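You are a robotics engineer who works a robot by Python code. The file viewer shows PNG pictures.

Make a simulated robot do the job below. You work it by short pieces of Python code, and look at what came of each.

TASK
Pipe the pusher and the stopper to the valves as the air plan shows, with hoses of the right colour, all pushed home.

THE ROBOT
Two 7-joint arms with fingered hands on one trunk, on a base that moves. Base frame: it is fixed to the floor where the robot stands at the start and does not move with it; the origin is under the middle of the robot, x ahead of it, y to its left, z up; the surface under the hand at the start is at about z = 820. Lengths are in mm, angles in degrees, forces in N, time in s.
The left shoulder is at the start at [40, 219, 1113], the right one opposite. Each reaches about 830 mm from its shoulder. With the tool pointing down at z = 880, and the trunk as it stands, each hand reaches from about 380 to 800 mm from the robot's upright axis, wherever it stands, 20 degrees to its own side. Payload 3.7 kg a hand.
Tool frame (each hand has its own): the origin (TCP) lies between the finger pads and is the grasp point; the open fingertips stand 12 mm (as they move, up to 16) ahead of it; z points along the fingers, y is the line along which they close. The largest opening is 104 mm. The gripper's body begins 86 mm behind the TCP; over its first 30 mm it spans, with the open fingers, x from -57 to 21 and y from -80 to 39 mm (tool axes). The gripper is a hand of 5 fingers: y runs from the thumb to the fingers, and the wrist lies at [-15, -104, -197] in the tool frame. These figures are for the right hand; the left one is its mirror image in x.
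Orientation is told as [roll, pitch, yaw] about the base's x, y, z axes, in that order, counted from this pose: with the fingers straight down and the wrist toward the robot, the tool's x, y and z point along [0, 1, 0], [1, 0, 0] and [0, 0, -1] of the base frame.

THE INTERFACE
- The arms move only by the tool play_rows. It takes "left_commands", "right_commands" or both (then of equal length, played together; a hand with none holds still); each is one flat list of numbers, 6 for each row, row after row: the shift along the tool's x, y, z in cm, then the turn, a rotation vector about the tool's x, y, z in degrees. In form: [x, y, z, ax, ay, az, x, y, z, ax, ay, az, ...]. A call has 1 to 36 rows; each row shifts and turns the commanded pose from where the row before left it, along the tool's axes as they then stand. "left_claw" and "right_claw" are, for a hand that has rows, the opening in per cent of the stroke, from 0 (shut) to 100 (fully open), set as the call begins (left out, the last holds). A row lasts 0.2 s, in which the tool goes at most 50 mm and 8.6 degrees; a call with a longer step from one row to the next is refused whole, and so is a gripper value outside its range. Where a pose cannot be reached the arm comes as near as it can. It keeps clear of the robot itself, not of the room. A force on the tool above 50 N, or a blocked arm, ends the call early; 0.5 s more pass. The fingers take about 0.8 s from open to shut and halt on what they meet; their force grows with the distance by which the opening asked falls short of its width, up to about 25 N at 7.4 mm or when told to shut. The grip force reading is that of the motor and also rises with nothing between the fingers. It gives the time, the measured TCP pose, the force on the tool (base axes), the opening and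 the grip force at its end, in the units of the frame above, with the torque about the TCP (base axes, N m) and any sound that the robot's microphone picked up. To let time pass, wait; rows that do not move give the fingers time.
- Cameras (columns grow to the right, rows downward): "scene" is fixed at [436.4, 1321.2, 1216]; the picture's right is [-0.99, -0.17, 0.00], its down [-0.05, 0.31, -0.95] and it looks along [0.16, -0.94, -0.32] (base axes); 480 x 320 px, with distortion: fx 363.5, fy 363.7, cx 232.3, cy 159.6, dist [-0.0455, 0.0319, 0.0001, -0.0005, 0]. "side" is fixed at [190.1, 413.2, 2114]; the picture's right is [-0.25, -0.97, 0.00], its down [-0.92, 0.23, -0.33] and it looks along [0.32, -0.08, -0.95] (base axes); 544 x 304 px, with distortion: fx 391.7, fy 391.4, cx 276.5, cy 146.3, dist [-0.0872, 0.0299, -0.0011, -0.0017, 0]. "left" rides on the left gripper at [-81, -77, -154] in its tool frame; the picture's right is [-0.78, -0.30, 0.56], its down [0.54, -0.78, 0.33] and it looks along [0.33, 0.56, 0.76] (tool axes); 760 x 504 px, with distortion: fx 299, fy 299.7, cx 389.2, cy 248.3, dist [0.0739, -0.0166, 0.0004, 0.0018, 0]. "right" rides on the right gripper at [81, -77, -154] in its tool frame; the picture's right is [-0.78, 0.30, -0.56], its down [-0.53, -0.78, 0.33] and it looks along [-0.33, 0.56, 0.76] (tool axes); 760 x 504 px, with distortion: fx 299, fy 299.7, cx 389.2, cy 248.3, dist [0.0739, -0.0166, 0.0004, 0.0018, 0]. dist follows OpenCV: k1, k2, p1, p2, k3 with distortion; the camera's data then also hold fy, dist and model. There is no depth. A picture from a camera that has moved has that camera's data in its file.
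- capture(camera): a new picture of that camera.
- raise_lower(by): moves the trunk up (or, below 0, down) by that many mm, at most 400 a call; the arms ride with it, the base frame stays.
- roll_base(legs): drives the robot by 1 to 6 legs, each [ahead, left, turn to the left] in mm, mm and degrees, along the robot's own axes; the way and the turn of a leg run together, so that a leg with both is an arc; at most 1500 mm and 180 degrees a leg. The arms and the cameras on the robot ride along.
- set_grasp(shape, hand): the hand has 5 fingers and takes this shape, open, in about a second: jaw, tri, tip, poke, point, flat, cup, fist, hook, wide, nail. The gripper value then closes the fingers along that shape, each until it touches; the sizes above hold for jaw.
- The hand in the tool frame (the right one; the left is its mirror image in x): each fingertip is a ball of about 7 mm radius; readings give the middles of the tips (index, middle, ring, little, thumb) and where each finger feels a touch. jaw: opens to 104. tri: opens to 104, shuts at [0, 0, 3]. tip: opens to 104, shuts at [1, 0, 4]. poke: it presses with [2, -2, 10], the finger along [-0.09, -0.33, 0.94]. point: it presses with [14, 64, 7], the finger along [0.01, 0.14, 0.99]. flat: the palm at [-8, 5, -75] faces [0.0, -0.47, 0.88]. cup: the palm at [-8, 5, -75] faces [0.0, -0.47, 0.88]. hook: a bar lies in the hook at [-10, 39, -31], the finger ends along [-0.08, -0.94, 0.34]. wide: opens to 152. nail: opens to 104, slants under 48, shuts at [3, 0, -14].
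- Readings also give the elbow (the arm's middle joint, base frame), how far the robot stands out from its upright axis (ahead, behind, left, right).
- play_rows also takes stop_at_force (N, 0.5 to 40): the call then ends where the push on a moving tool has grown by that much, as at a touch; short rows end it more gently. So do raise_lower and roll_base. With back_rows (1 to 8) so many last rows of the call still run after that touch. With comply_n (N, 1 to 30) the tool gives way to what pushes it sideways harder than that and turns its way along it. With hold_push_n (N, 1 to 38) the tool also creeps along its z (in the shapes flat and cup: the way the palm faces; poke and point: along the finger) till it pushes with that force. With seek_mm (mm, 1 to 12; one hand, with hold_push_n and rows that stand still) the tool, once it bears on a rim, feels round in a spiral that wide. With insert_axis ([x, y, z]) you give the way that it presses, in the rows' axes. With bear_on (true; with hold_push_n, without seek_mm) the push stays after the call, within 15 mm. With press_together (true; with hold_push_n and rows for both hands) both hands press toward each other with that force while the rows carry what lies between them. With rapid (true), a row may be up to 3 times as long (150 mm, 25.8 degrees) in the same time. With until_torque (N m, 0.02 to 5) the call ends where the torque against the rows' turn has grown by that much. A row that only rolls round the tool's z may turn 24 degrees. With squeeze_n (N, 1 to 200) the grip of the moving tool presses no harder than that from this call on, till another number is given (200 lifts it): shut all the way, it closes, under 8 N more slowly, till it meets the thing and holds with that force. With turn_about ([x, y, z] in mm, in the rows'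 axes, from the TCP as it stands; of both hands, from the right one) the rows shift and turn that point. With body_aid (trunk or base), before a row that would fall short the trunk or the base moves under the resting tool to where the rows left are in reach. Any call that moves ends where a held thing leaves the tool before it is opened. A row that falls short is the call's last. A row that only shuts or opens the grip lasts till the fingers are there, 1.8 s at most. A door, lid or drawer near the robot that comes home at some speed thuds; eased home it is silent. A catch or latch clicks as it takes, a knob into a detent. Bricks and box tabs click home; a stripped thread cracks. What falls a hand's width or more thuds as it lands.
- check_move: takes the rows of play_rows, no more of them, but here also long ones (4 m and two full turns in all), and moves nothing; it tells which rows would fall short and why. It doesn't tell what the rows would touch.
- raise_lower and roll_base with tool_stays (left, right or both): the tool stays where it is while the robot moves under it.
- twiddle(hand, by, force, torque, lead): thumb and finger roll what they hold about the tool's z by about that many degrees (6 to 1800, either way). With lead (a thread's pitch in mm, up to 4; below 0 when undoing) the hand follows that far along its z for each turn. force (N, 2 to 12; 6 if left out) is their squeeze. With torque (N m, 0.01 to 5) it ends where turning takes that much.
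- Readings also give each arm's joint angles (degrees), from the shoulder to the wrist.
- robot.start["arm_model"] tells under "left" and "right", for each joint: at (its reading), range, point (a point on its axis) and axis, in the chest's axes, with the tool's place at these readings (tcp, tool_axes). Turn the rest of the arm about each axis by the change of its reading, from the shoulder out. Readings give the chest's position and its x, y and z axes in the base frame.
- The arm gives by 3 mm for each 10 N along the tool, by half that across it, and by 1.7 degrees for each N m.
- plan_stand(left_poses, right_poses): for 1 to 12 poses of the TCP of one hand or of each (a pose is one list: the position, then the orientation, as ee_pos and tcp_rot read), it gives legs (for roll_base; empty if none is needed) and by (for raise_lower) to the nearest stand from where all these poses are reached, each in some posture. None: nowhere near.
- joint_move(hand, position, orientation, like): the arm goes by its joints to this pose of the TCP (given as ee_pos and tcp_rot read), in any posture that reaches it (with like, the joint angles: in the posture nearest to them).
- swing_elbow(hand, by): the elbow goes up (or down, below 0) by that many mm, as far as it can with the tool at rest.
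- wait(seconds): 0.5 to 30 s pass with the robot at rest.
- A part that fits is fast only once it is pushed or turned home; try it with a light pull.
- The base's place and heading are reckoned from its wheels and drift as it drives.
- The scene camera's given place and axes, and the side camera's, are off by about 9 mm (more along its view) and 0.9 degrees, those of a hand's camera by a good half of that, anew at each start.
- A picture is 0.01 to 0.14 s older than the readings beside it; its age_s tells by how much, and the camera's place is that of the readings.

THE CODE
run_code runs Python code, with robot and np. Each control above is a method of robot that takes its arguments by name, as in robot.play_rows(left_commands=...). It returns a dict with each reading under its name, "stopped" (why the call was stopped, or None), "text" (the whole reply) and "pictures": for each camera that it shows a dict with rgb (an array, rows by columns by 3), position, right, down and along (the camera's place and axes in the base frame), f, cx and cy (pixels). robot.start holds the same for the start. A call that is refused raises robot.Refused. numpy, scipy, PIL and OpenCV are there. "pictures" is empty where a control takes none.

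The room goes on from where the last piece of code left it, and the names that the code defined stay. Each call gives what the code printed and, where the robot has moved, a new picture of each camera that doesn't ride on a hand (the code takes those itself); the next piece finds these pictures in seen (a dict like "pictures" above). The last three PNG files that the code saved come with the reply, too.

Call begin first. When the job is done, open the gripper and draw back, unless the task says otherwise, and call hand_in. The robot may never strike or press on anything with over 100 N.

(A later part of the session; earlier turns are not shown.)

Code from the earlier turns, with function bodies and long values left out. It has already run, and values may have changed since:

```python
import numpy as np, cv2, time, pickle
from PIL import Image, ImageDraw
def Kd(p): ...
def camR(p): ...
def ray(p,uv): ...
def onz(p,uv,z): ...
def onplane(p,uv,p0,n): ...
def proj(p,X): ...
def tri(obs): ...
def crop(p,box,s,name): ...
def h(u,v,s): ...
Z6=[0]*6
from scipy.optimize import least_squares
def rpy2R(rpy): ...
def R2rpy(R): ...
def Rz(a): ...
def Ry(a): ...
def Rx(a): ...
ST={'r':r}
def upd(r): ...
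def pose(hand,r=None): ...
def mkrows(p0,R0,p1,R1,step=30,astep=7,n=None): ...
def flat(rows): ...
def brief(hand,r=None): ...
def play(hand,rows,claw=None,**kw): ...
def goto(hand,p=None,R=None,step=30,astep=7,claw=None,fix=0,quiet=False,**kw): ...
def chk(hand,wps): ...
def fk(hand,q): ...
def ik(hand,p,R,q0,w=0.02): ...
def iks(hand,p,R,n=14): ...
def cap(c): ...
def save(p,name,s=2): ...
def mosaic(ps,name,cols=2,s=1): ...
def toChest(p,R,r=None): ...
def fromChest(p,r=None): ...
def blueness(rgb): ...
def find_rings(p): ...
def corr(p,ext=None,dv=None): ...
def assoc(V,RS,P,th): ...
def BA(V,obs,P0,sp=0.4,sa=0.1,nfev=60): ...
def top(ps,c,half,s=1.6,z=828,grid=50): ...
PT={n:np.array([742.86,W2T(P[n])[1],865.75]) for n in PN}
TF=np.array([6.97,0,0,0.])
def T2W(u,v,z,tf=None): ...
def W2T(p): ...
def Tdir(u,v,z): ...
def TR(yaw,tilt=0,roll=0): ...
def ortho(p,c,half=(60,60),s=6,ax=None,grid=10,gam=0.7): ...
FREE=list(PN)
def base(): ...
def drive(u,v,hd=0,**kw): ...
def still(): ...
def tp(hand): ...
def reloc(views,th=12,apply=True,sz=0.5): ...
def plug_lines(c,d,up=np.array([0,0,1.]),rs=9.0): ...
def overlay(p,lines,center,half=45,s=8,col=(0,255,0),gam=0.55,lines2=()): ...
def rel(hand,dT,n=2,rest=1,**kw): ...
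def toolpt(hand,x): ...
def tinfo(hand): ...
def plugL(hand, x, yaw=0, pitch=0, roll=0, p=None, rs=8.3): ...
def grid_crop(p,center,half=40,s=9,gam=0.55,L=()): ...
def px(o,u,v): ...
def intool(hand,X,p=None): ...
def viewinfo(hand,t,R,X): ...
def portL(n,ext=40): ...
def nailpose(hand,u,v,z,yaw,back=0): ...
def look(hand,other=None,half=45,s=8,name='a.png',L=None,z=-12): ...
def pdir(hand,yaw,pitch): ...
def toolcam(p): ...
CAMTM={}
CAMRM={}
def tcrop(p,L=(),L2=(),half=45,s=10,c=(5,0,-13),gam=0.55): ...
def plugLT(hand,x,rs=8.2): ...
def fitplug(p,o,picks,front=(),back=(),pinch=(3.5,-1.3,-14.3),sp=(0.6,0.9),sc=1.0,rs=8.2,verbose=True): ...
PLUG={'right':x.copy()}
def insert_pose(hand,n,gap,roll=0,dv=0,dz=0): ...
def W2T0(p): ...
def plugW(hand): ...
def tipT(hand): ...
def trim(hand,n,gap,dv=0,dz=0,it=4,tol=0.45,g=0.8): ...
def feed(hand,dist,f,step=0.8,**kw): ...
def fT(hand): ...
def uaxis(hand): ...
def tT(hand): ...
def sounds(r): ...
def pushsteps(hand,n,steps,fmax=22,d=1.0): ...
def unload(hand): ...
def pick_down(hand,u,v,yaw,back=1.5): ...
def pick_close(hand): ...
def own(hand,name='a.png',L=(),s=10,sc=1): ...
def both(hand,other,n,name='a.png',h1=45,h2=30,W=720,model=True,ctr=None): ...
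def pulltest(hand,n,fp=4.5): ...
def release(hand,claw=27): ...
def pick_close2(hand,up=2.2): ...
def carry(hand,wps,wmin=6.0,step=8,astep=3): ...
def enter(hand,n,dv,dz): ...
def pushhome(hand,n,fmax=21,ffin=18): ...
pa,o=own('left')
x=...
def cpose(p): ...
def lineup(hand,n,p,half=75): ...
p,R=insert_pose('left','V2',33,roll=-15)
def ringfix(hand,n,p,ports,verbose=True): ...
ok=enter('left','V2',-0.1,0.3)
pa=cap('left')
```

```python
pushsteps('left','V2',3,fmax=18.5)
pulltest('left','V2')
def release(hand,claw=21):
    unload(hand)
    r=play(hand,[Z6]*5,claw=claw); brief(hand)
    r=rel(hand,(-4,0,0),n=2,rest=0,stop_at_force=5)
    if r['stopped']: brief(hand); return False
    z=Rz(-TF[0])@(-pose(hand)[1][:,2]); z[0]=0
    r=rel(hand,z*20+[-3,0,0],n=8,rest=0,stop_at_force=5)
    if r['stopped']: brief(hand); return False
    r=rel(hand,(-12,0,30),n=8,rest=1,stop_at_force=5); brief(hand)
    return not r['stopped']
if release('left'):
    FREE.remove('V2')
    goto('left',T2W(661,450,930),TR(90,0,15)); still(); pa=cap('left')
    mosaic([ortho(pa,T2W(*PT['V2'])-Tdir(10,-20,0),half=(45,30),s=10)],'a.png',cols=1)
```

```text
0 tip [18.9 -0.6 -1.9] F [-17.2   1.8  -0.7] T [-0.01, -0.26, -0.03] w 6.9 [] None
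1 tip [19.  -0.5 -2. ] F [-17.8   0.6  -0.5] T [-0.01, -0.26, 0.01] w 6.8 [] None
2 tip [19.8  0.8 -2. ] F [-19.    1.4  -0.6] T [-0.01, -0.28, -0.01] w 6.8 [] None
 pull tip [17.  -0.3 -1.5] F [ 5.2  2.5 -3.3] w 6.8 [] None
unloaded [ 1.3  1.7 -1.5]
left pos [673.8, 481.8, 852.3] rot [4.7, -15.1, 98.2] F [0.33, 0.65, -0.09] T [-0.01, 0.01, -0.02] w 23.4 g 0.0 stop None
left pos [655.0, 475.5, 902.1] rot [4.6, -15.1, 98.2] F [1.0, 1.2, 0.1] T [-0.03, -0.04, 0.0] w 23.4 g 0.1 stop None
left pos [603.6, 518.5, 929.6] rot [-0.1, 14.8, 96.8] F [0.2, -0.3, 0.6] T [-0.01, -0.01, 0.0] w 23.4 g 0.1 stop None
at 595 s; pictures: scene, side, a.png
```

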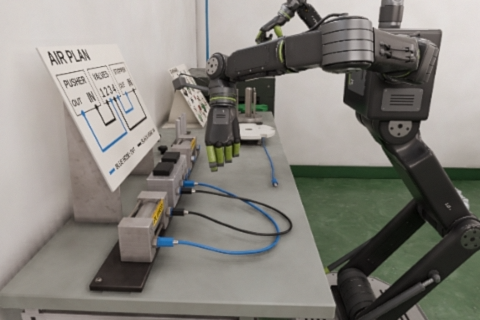

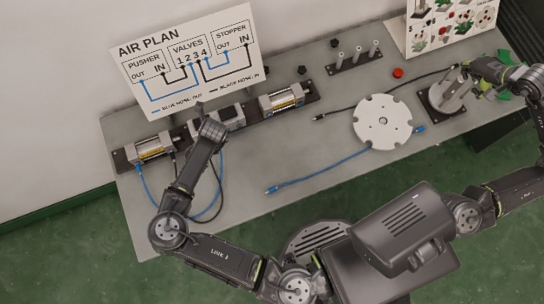

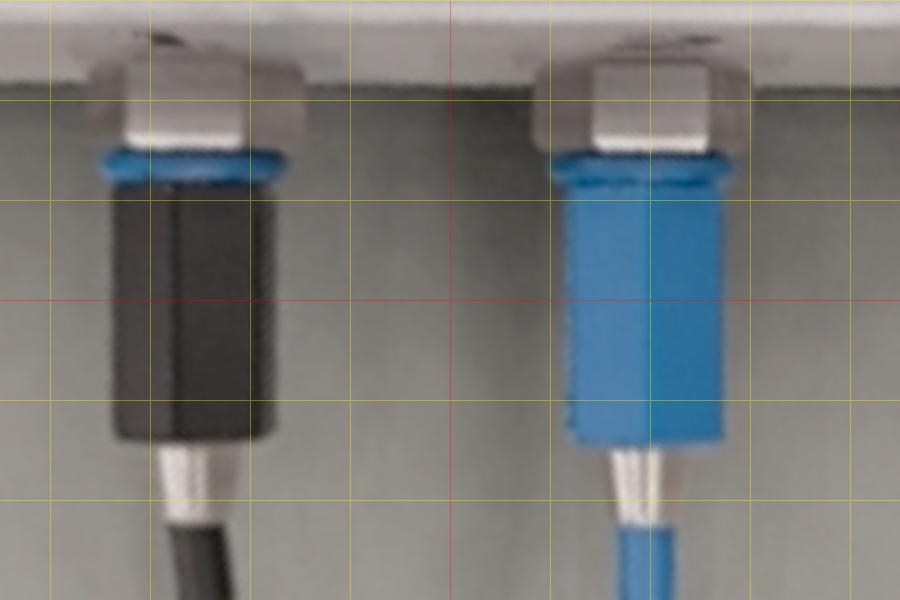

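```python
goto('left',T2W(590,450,1050),TR(40,0,5))
goto('left',T2W(530,470,1130),TR(0))
drive(160,560)
print(tp('left'),tp('right'))
r=play('right',[Z6]*4,claw=27)
goto('right',T2W(580,260,950),TR(-35,10,5)); still(); v1=cap('right')
goto('right',T2W(600,120,940),TR(-15,0,5)); still(); v2=cap('right')
goto('right',T2W(660,30,930),TR(0,0,0)); still(); v3=cap('right')
reloc([v1,v2,v3],th=18)
mosaic([v1,v3],'b.png')
mosaic([ortho(p,T2W(690,42,826.7),half=(50,40),s=7) for p in [v2,v3]],'a.png')
```

```text
left pos [533.6, 511.6, 1050.4] rot [-0.2, 5.2, 47.0] F [0.7, -0.4, -0.7] T [0.02, 0.01, -0.02] w 23.4 g 0.1 stop None
left pos [470.6, 520.5, 1129.3] rot [0.0, -0.4, 7.0] F [0.4, -0.1, 0.3] T [-0.04, -0.01, -0.03] w 23.4 g 0.0 stop None
base [163.  552.3  -0.3] None
[ 530.6  889.8 1129.4] [ 495.3  118.4 1173.5]
right pos [546.5, 320.0, 949.4] rot [9.9, 4.8, -27.5] F [0.2, 0.5, 0.5] T [0.04, -0.01, 0.03] w 28.8 g 0.1 stop None
right pos [584.0, 182.1, 937.2] rot [0.1, 5.2, -8.0] F [0.1, 0.5, -0.5] T [-0.02, 0.04, -0.03] w 28.8 g 0.1 stop None
right pos [648.1, 106.5, 931.1] rot [-0.2, 0.3, 5.8] F [0.3, -1.0, -0.7] T [-0.02, 0.01, -0.03] w 28.8 g 0.0 stop None
   >> right hand out of reach, approached as far as the arm can: row 4 (row 4: joint 7 at its end (1 is at the shoulder); short by 9.0 mm and 1.0 degrees)
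reloc ['0V3', '0V4', '0SO', '0SI', '1V4', '1SO', '1SI', '2SO', '2SI'] rms 0.75 tf [5.98, -4.08, -4.05, -0.15] shift at V2 [ 2.6 -7.5  0.2] dA -0.98
at 611 s; pictures: scene, side, b.png, a.png
```

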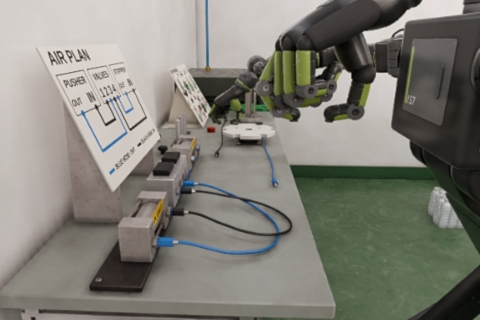

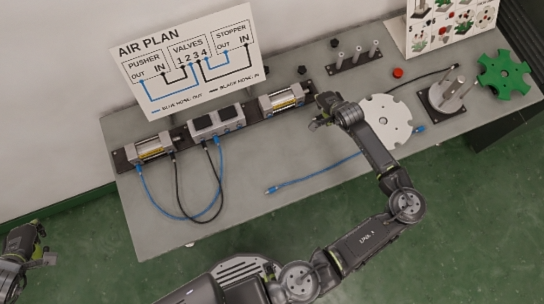

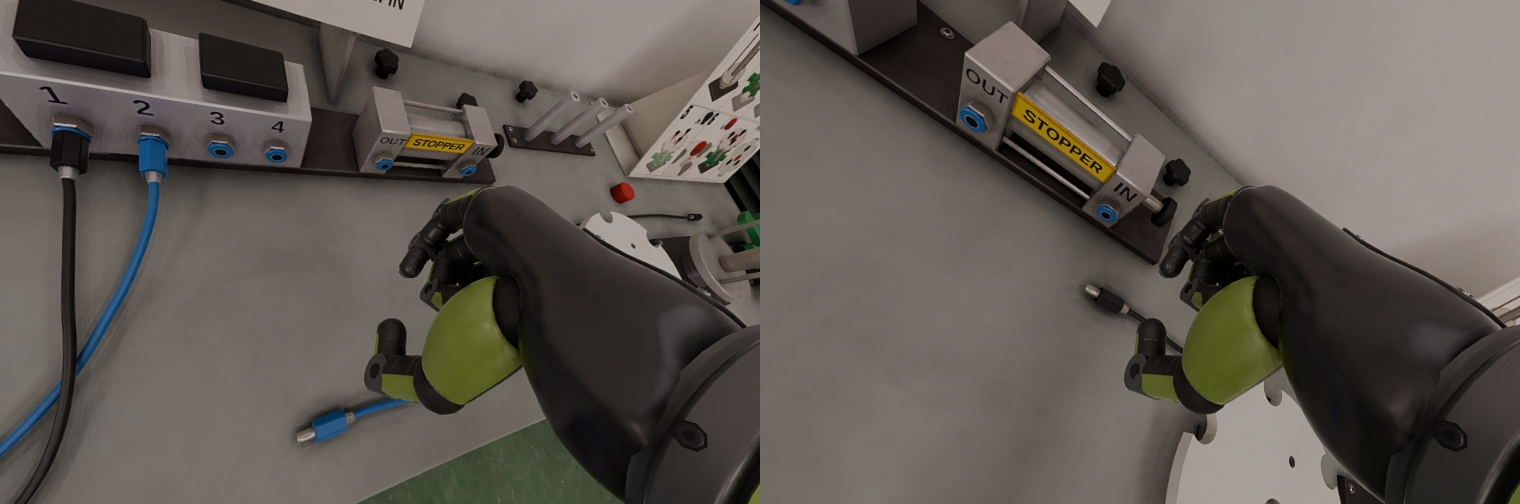

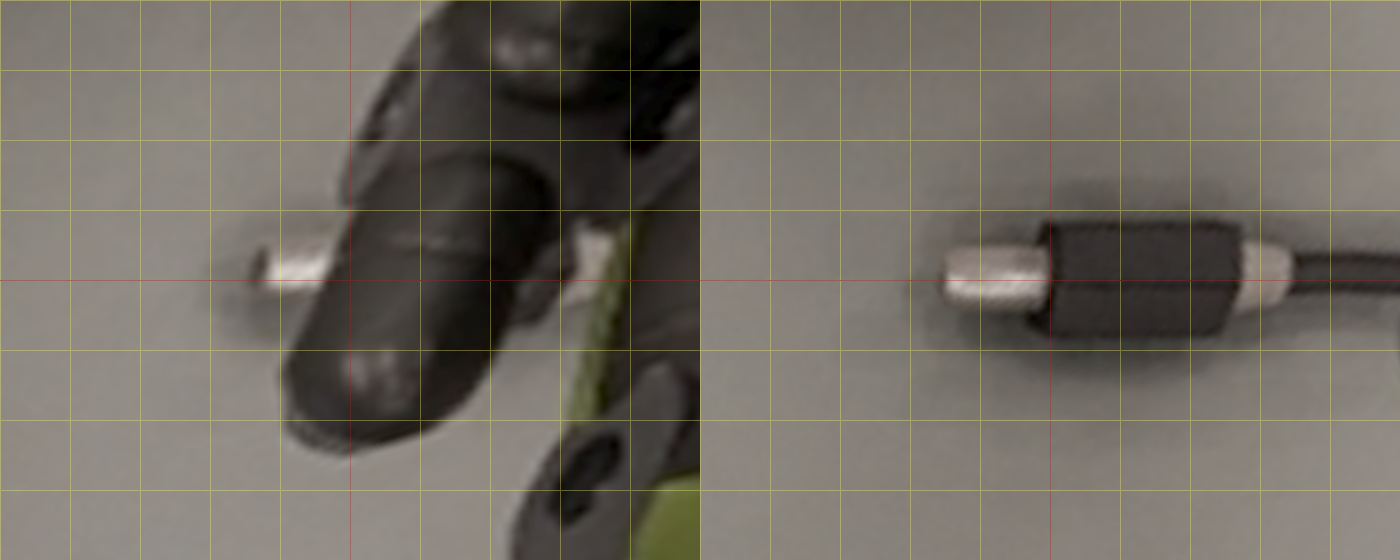

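```python
goto('right',T2W(620,150,950),TR(-10,0,0))
drive(165,455)
still(); v1=cap('right')
goto('right',T2W(580,260,930),TR(-35,10,5)); still(); v2=cap('right')
goto('right',T2W(670,20,900),TR(0,0,0)); still(); v3=cap('right'); print(ST['r']['right_joint angles'])
reloc([v1,v2,v3],th=18)
PLUG['right']=np.array([3.5,-1.2,-13.5,0.01,-4,30.])
p,R=insert_pose('right','V3',35,roll=20); p2,R2=insert_pose('right','V3',-18,roll=20)
chk('right',[(T2W(690,27,813),TR(0.5)),(T2W(660,200,836),TR(-10,0,0)),(T2W(660,320,836),TR(-60,0,10)),(p,R),(p2,R2)])
mosaic([ortho(p,T2W(690,30,826.7),half=(50,40),s=7) for p in [v1,v3]],'a.png')
```

```text
right pos [595.5, 207.9, 951.4] rot [-0.1, -0.5, -4.4] F [0.6, -0.1, 0.5] T [0.0, -0.02, 0.03] w 28.8 g 0.0 stop None
base [161.2 457.7   0.6] None
right pos [544.8, 316.7, 930.9] rot [9.8, 4.7, -28.1] F [1.0, -0.2, 0.1] T [0.01, 0.01, 0.01] w 28.8 g 0.1 stop None
right pos [658.9, 85.4, 898.3] rot [0.1, -0.3, 5.8] F [0.6, -0.1, 0.3] T [-0.02, 0.02, -0.01] w 28.8 g 0.1 stop None
[75.1, 79.4, -86.8, 97.1, -110.4, 44.3, -152.9]
reloc ['0SO', '0SI', '1V3', '1V4', '1SO', '1SI', '2SO', '2SI'] rms 0.7 tf [6.24, -3.03, -6.83, 0.52] shift at V2 [-1.1  0.4  0.7] dA 0.26
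every row is in reach
right fingertips at the last pose, as now bent (base frame): [[689.0, 405.0, 858.0], [680.0, 416.0, 900.0], [664.0, 415.0, 909.0], [653.0, 413.0, 917.0], [685.0, 446.0, 874.0]]
at 620 s; pictures: scene, side, a.png
```

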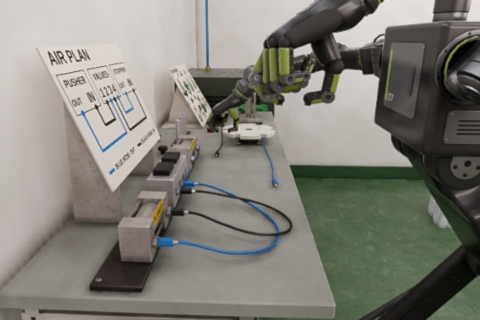

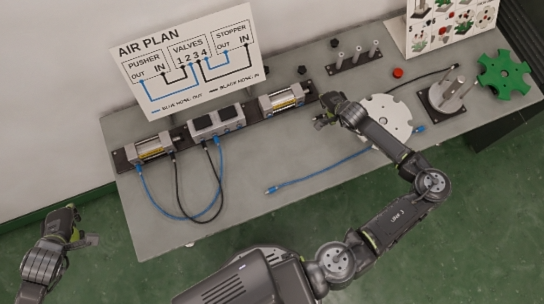

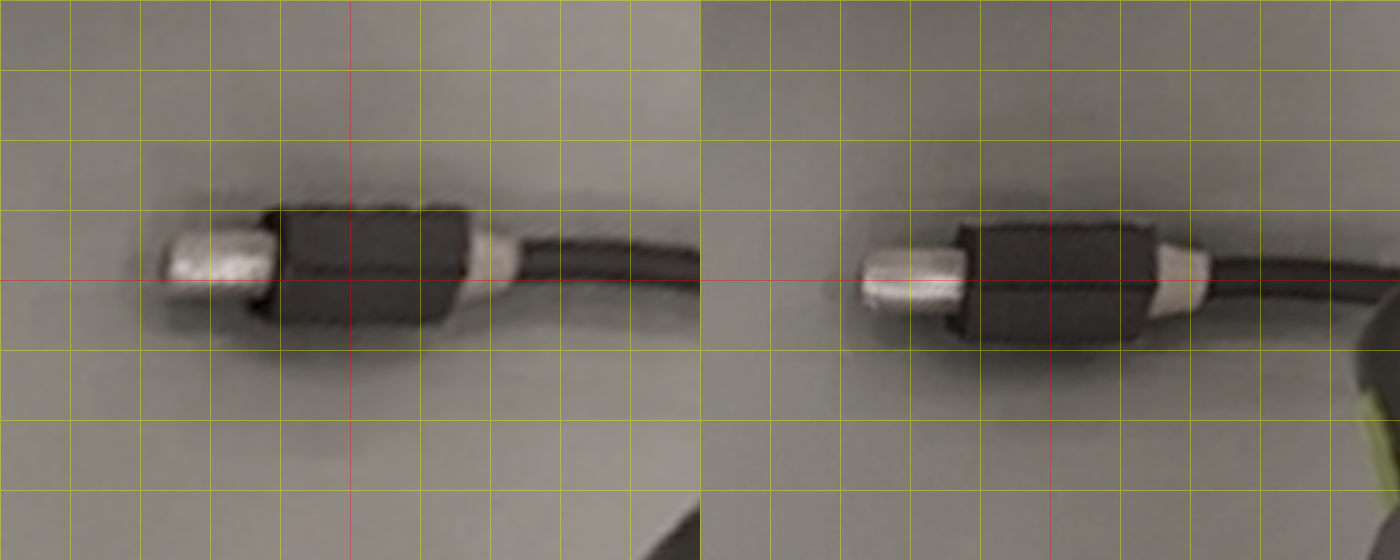

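```python
p,R=nailpose('right',690.3,30,895,0.5,2); goto('right',p,R,quiet=True)
p,R=nailpose('right',690.3,30,852,0.5,2); r=goto('right',p,R,step=4,stop_at_force=4)
if not r['stopped'] and pick_down('right',690.3,30,0.5,back=2):
    r=play('right',[Z6]*4,hold_push_n=3); brief('right')
    p0=cap('right')
    if pick_close2('right',up=1.6):
        p1=cap('right')
        mosaic([tcrop(p0,s=7)[0],tcrop(p1,s=7)[0]],'a.png')
```

```text
right pos [679.0, 95.1, 853.4] rot [-0.3, -0.2, 6.7] F [-0.6, -1.5, 0.1] T [0.0, 0.02, -0.02] w 28.8 g 0.0 stop None
right pos [682.0, 93.1, 812.8] rot [-0.3, -0.3, 6.8] F [0.32, -0.28, 1.57] T [0.02, -0.05, -0.04] w 28.3 g 0.0 stop None
   >> right_touch: [[6.7, 17.3, -7.0], -, -, -, -]
  T [691.8  24.9 812.3] tips [[1.5, 21.4, -14.2], [-8.3, -3.4, -48.4], [2.1, -21.6, -14.3]]
right pos [682.1, 93.0, 812.9] rot [-0.3, -0.3, 6.8] F [0.82, -0.62, 3.32] T [0.05, -0.02, -0.03] w 27.8 g 0.1 stop None
   >> right_touch: [[5.8, 17.6, -7.6], -, -, -, -]
right pos [680.7, 93.9, 813.3] rot [-0.3, -0.1, 6.7] F [0.14, -0.1, 1.49] T [0.02, -0.02, 0.01] w 12.0 g 4.7 stop None
   >> right_touch: [[2.6, 8.8, -16.1], -, -, -, [2.0, -8.5, -14.2]]
  T [690.6  25.8 812.8] tips [[2.9, 11.8, -13.8], [-8.3, -2.9, -57.0], [3.1, -14.3, -15.3]]
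right pos [681.3, 92.5, 824.2] rot [-0.3, 0.0, 6.7] F [-0.21, 0.09, -0.14] T [-0.01, 0.01, 0.0] w 8.3 g 24.1 stop None
   >> right_touch: [[2.7, 5.9, -14.0], -, -, -, [3.3, -8.8, -13.6]]
  T [691.1  24.3 823.7] tips [[2.9, 9.8, -14.2], [-7.3, -2.1, -58.7], [3.9, -13.4, -15.3]]
at 640 s; pictures: scene, side, a.png
```

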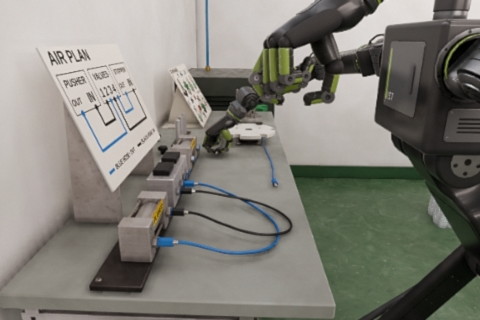

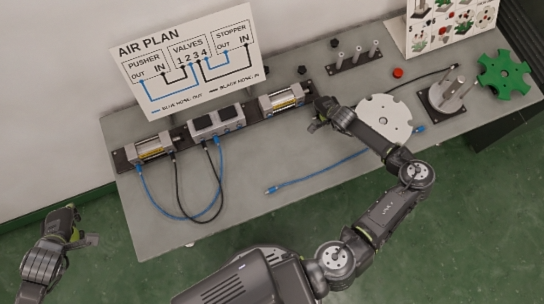

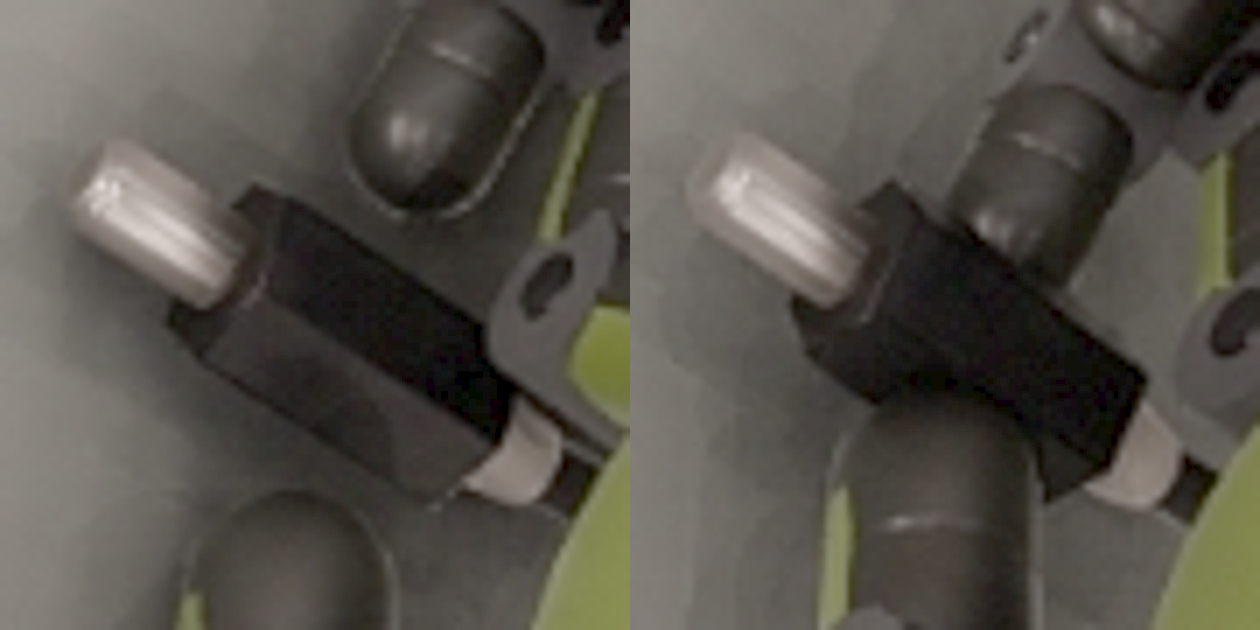

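```python
r=goto('right',T2W(680,60,829),None,step=5,stop_at_force=4)
if not r['stopped']: r=goto('right',T2W(675,270,830),None,step=8,stop_at_force=4)
still(); p1=cap('right')
im=np.array(Image.fromarray(p1['rgb']).crop((350,170,560,420)).resize((840,1000),Image.BICUBIC)); im=(255*(im/255.)**0.5).astype(np.uint8); mosaic([im],'a.png',cols=1)
crop(seen['side'],(300,50,480,160),6,'b.png')
```

```text
right pos [665.1, 128.5, 830.3] rot [-0.3, 0.0, 6.7] F [-0.4, 0.4, -0.2] T [-0.02, -0.02, -0.01] w 8.3 g 23.6 stop None
   >> right_touch: [[3.1, 5.4, -13.3], -, -, -, [3.1, -8.9, -14.6]]
right pos [638.2, 334.0, 829.8] rot [-0.3, -0.1, 6.7] F [-0.4, -0.6, 0.0] T [-0.03, 0.0, 0.0] w 8.3 g 23.9 stop None
   >> right_touch: [[3.0, 5.6, -13.8], -, -, -, [2.9, -8.7, -14.7]]
at 651 s; pictures: scene, side, a.png, b.png
```

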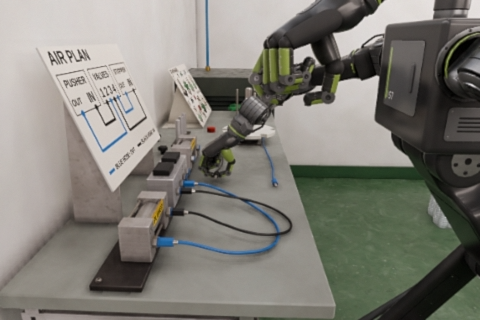

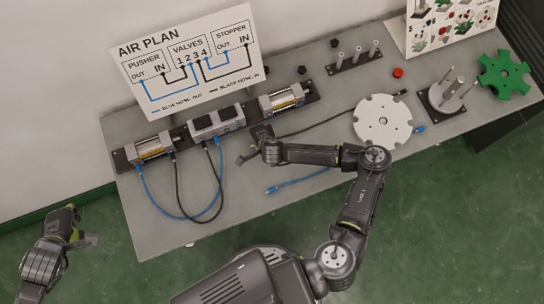

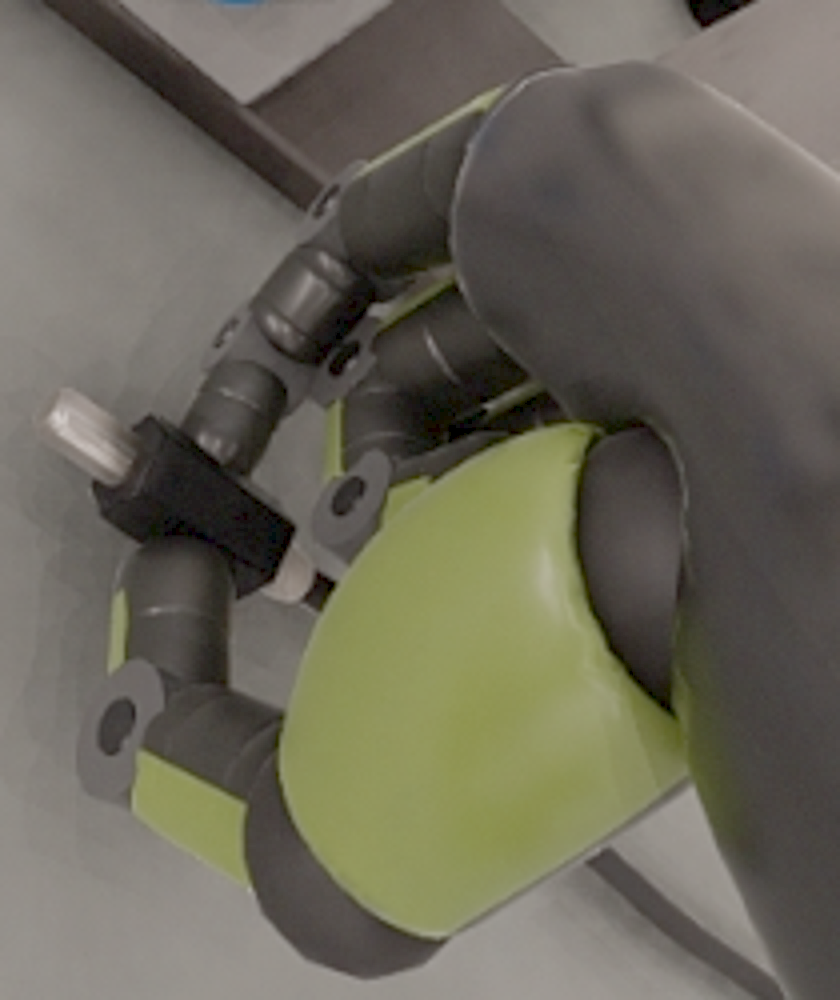

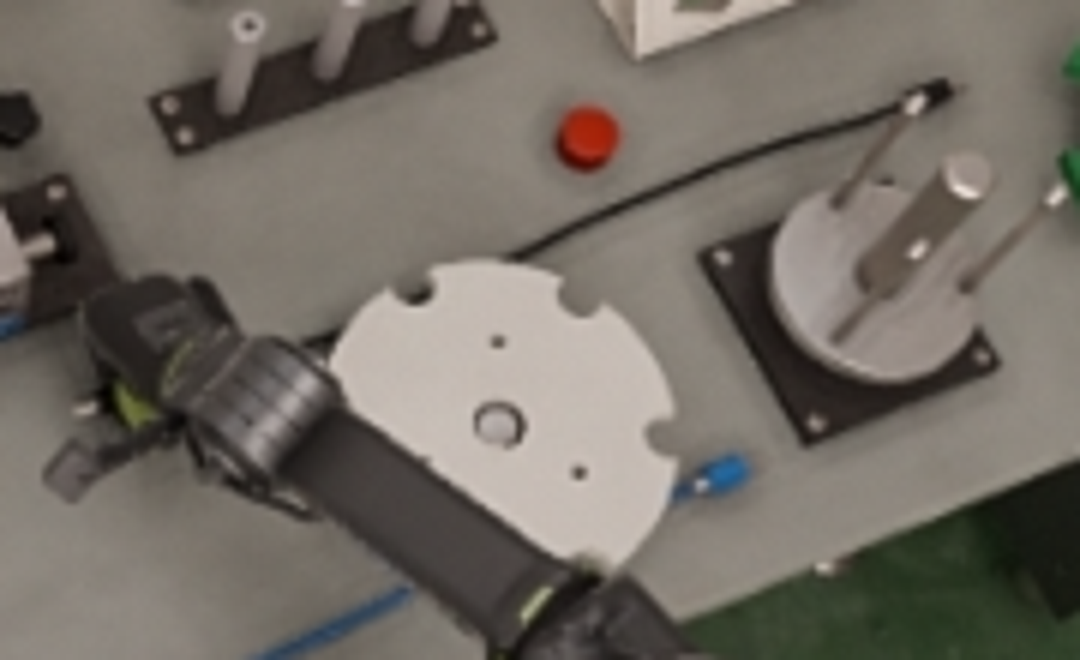

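```python
tc=toolcam(p1)
for n,(u,v),z in [('iDIP',(226,333),-15.5),('iPIP',(328,200),-38),('tDIP',(118,727),-15),('tDIP',(118,727),-19),('tMCP',(300,900),-45),('tMCP',(300,900),-55)]:
    print(n,onz(tc,(350+u/4-.4,170+v/4-.4),z))
```

```text
iDIP [  8.3  27.1 -15.5]
iPIP [ 11.3  40.7 -38. ]
tDIP [  5.1 -34.4 -15. ]
tDIP [  7.3 -35.7 -19. ]
tMCP [ -4.5 -50.5 -45. ]
tMCP [  3.6 -53.1 -55. ]
at 651 s; pictures: none, as the robot has not moved
```

```python
p,R=insert_pose('right','V3',45,roll=22)
ok=carry('right',[(T2W(668,300,840),TR(-45,0,8)),(T2W(668,325,852),R),(p,R)])
upd(robot.wait(seconds=1)); pa,o=own('right'); print(ST['r']['right_joint angles'])
```

```text
right pos [629.3, 363.9, 841.1] rot [0.1, 8.0, -38.3] F [0.7, 1.2, -0.4] T [-0.01, 0.0, -0.02] w 7.6 g 24.3 stop None
   >> right_touch: [[3.7, 5.5, -13.9], -, -, -, [2.4, -9.3, -14.6]]
right pos [626.3, 389.6, 851.5] rot [-4.4, 22.0, -84.1] F [-0.5, 0.4, 0.0] T [0.0, -0.03, 0.02] w 7.5 g 23.7 stop None
   >> right_touch: [[3.0, 6.5, -13.3], -, -, -, [2.8, -9.3, -13.6]]
right pos [620.2, 422.8, 855.2] rot [-3.8, 21.9, -83.8] F [-0.4, 0.6, 0.7] T [0.04, 0.01, 0.04] w 7.5 g 23.9 stop None
   >> right_touch: [[3.0, 5.1, -14.0], -, -, -, [3.7, -8.6, -13.9]]
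[72.8, 22.5, -82.1, 81.8, -111.1, 103.2, -33.6]
at 661 s; pictures: scene, side, a.png
```

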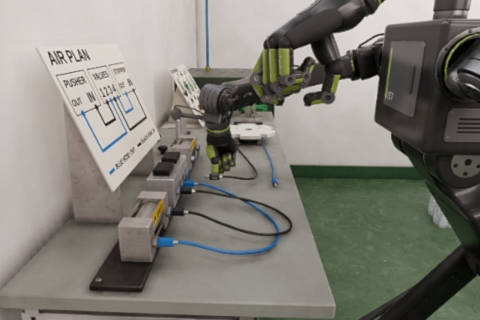

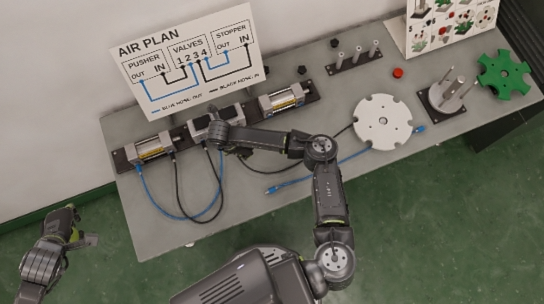

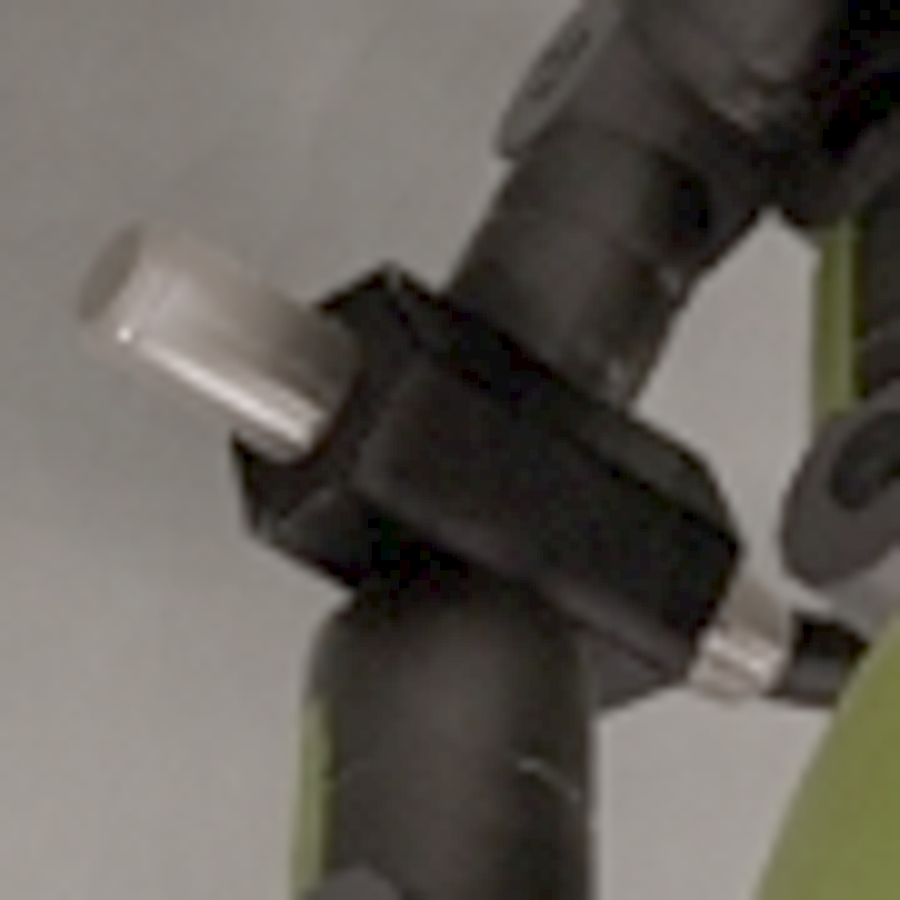

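```python
x=fitplug(pa,o,[(27,(110,275)),(-21,(748,652))],front=[(388,262),(418,345),(348,485),(250,532),(230,440)],back=[(700,460),(742,550),(685,682),(600,712)],pinch=(3.0,-1.4,-13.9))
PLUG['right']=x
p,R=insert_pose('right','V3',33,roll=22); r=goto('right',p,R,step=4,astep=2)
still(); pa=cap('right'); lineup('right','V3',pa); save(pa,'b.png',1)
e=ringfix('right','V3',pa,['V3','V4','SO'])
```

```text
plug centre [  3.2  -1.4 -14.1] yaw,pitch,roll [-4.4 -4.1 38.2] tip [ 30.1  -3.5 -16. ] res [ 1.   0.4 -0.4 -0.7 -0.5  0.3 -0.5  0.1 -0.3 -0.3  0.2 -0.4 -0.2  0.2  0.8  0.5  0.8 -0.2  0.4 -0.4 -1.2  0.5] sd [0.4 0.4 0.7 0.5 0.8 1.2]
right pos [630.8, 424.8, 851.5] rot [-5.6, 21.9, -88.0] F [0.4, -1.2, -0.6] T [-0.02, -0.01, 0.04] w 7.9 g 24.3 stop None
   >> right_touch: [[4.0, 6.2, -13.4], -, -, -, [5.1, -9.0, -14.9]]
tip-port (camera pose) [-32.5   0.3  -0.9] (reading) [-34.8  -0.3  -1.6] dir [0.4 0.2] cam [ 32.3  14.6 148.3]
V3 bearing -6.57 dia 17.87
V4 bearing -22.85 dia 17.71
SO at edge
camera shift [-0. -0.  0.] res [-0.  0.] tip-port [-32.5   0.3  -1. ]
at 665 s; pictures: scene, side, a.png, b.png
```

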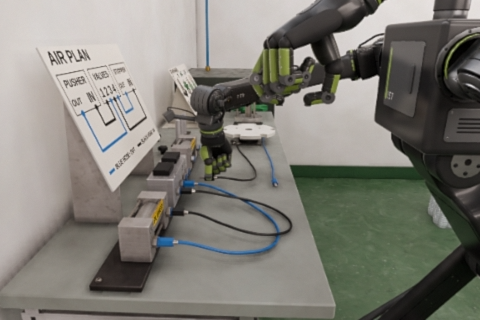

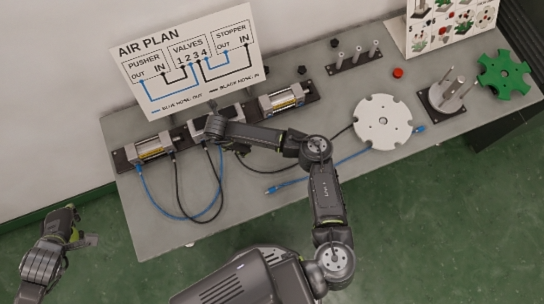

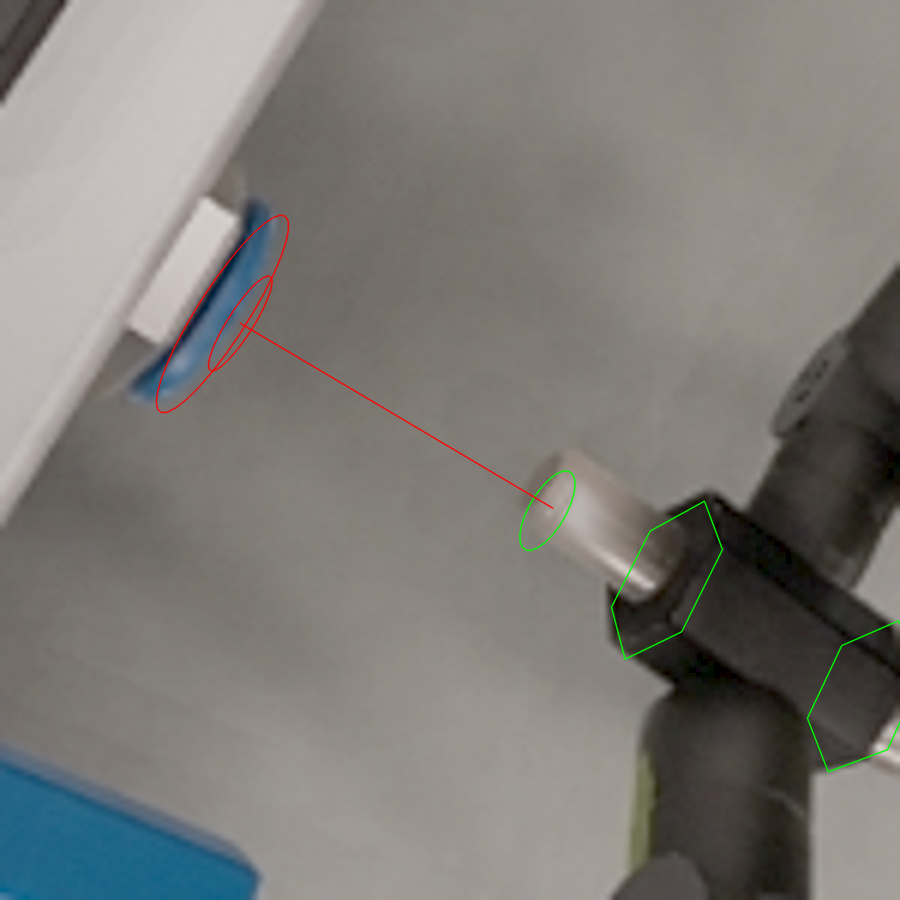

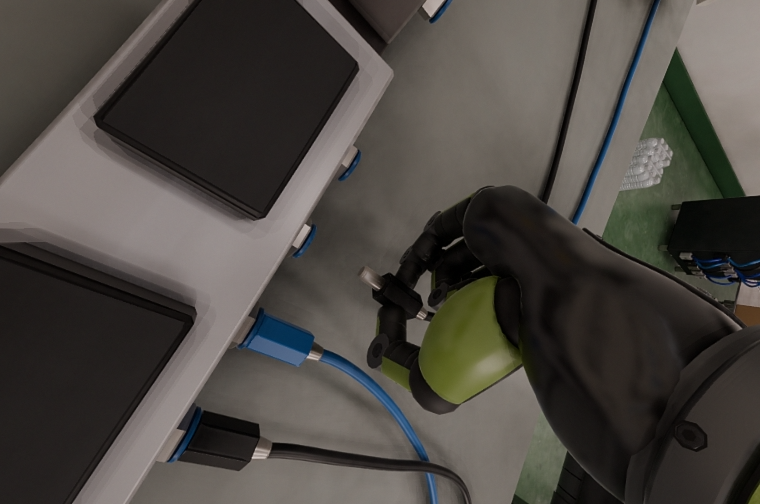

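```python
upd(robot.wait(seconds=2)); brief('right'); tinfo('right'); pa,o=own('right')
```

```text
right pos [630.6, 424.7, 851.3] rot [-5.6, 21.9, -88.0] F [0.01, -0.1, -0.29] T [0.03, -0.03, 0.01] w 8.0 g 23.5 stop None
   >> right_touch: [[3.7, 6.2, -15.6], -, -, -, [3.7, -8.8, -15.2]]
  T [676.8 360.1 850.8] tips [[4.4, 8.4, -13.8], [-7.3, -2.1, -58.7], [4.5, -13.5, -15.2]]
at 669 s; pictures: scene, side, a.png
```

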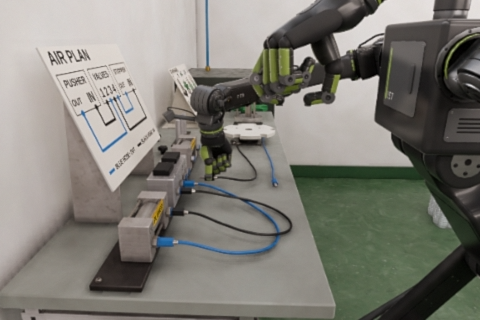

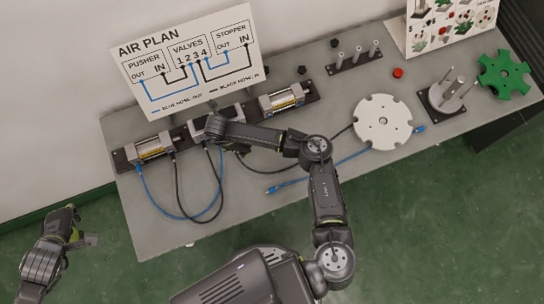

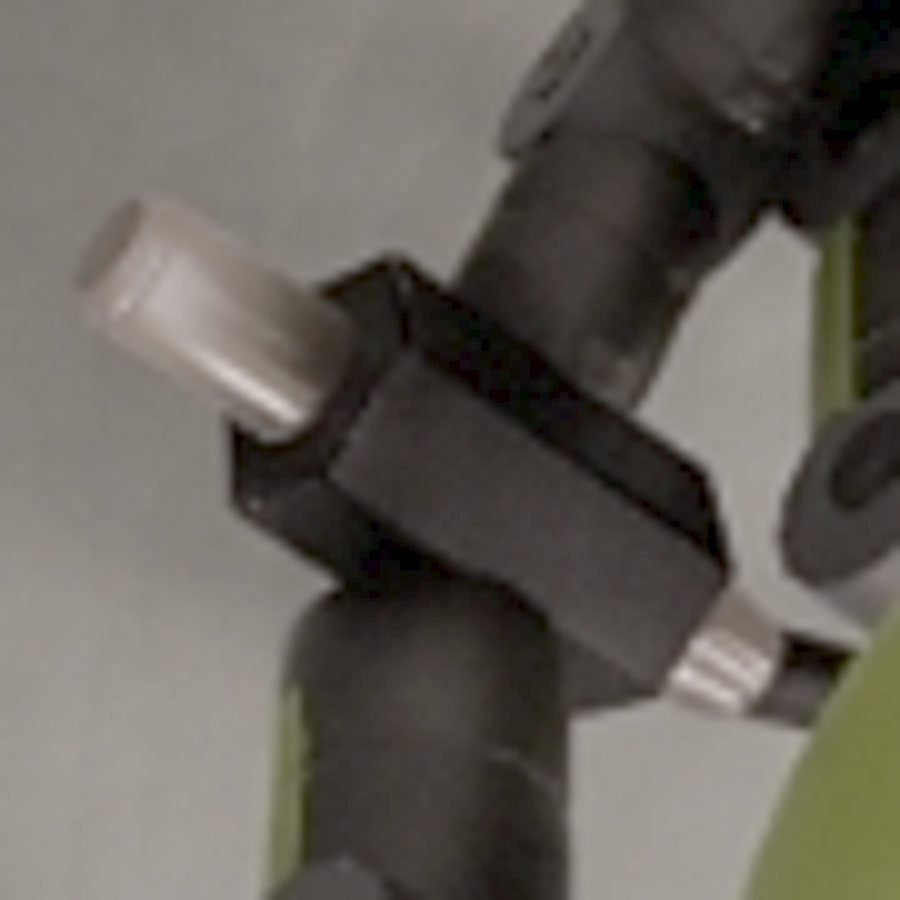

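```python
x=fitplug(pa,o,[(27,(108,247)),(-21,(735,665))],front=[(392,255),(412,345),(328,478),(235,510),(228,420)],back=[(703,465),(730,575),(660,695),(575,715)],pinch=(4.0,-1.6,-14.6))
PLUG['right']=x
p,R=insert_pose('right','V3',33,roll=22); r=goto('right',p,R,step=2,astep=1)
still(); pa=cap('right'); lineup('right','V3',pa)
e=ringfix('right','V3',pa,['V3','V4'])
```

```text
plug centre [  4.   -1.8 -14.5] yaw,pitch,roll [-1.7 -4.5 32.8] tip [ 30.9  -2.6 -16.6] res [ 1.   0.7 -0.4 -0.7 -0.3  0.2 -0.6 -0.  -0.2 -0.2 -0.1 -0.1 -0.4 -0.5  0.6  1.3  0.9 -0.8  0.6 -0.2 -0.9  0.2] sd [0.4 0.4 0.6 0.5 0.8 1.2]
right pos [632.4, 425.2, 854.7] rot [-5.3, 21.7, -85.8] F [-0.7, 0.6, -1.3] T [0.02, 0.02, 0.03] w 7.9 g 23.4 stop None
   >> right_touch: [[3.5, 5.6, -14.8], -, -, -, [3.1, -9.0, -14.3]]
tip-port (camera pose) [-31.4   1.2   1.3] (reading) [-31.9   0.    2.1] dir [-0.2 -0.1] cam [ 31.2  19.1 150.7]
V3 bearing -8.07 dia 18.03
V4 bearing -23.93 dia 17.94
camera shift [-0.3 -0.3  0. ] res [-0.  0.] tip-port [-31.4   0.9   0.9]
at 672 s; pictures: scene, side, a.png
```

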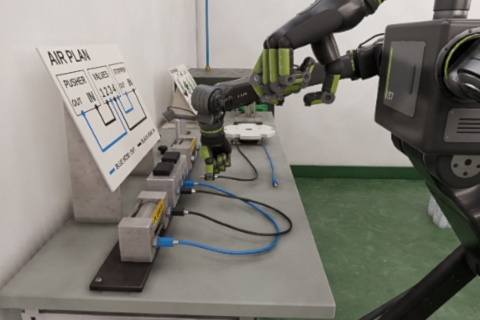

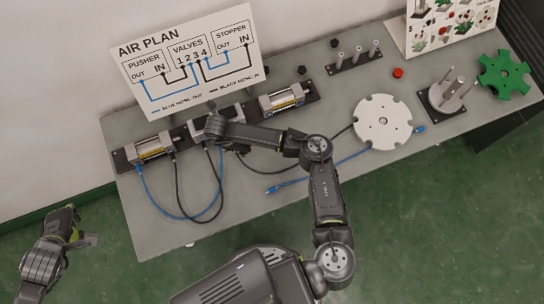

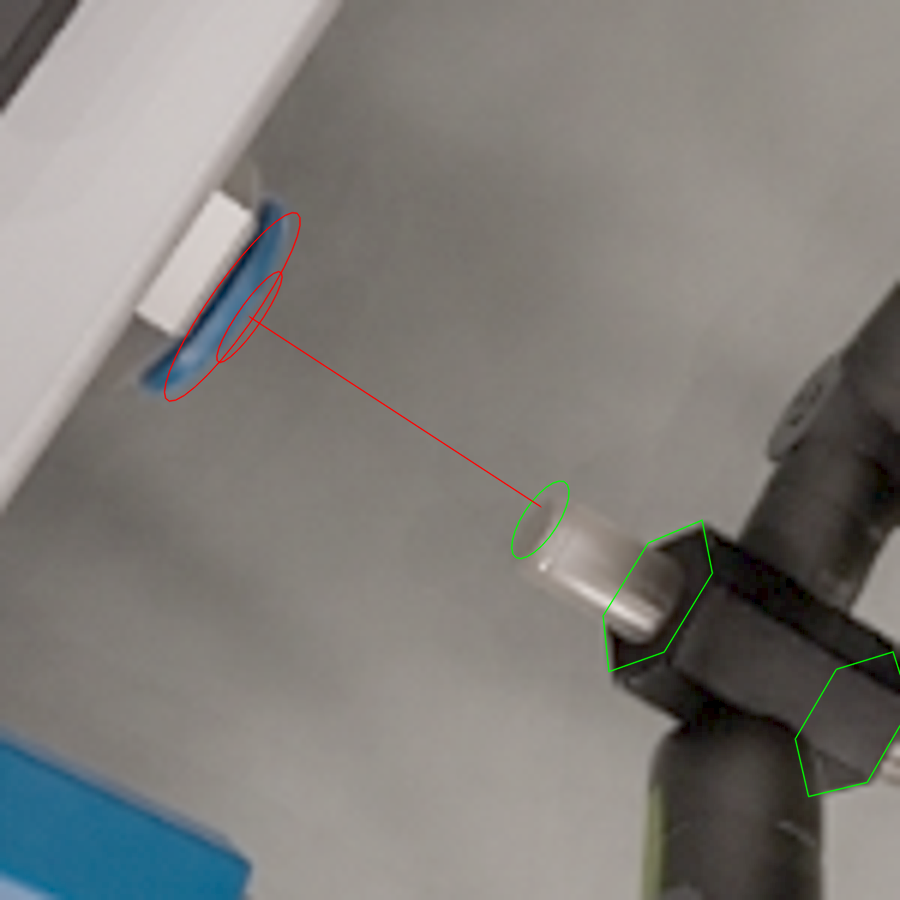

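```python
ok=enter('right','V3',-2.0,-0.8); brief('right')
pa=cap('right'); im,o=tcrop(pa,plugLT('right',PLUG['right'])[2:4],s=7); mosaic([im],'a.png',cols=1); save(pa,'b.png',1)
```

```text
near [-6.4 -1.5  0.1] None
fed [ 0.6 -2.6 -0.5] [-2.6 -0.1 -0.4] []
right pos [675.1, 428.3, 850.2] rot [-4.6, 21.8, -86.0] F [-3.92, -0.81, -0.18] T [0.02, -0.08, -0.05] w 7.2 g 23.9 stop stopped in row 10 (right hand): it sank and bears again, or is held from two sides; the commanded pose is now the measured one
   >> right_touch: [[2.6, 6.8, -14.1], -, -, -, [1.8, -9.6, -15.4]]
   >> the right tool went since the first touch: [9.1, 2.0, -1.9]
   >> stopped in row 10 (right hand): it sank and bears again, or is held from two sides; the commanded pose is now the measured one
seek [10.3 -1.5 -1.9] [-5.9 -0.2  0.4]
right pos [674.8, 428.4, 850.3] rot [-4.6, 21.8, -85.9] F [-5.86, -0.81, 0.36] T [-0.01, -0.13, -0.01] w 7.2 g 24.4 stop None
   >> right_touch: [[3.6, 5.5, -14.0], -, -, -, [3.1, -9.0, -14.7]]
at 684 s; pictures: scene, side, a.png, b.png
```

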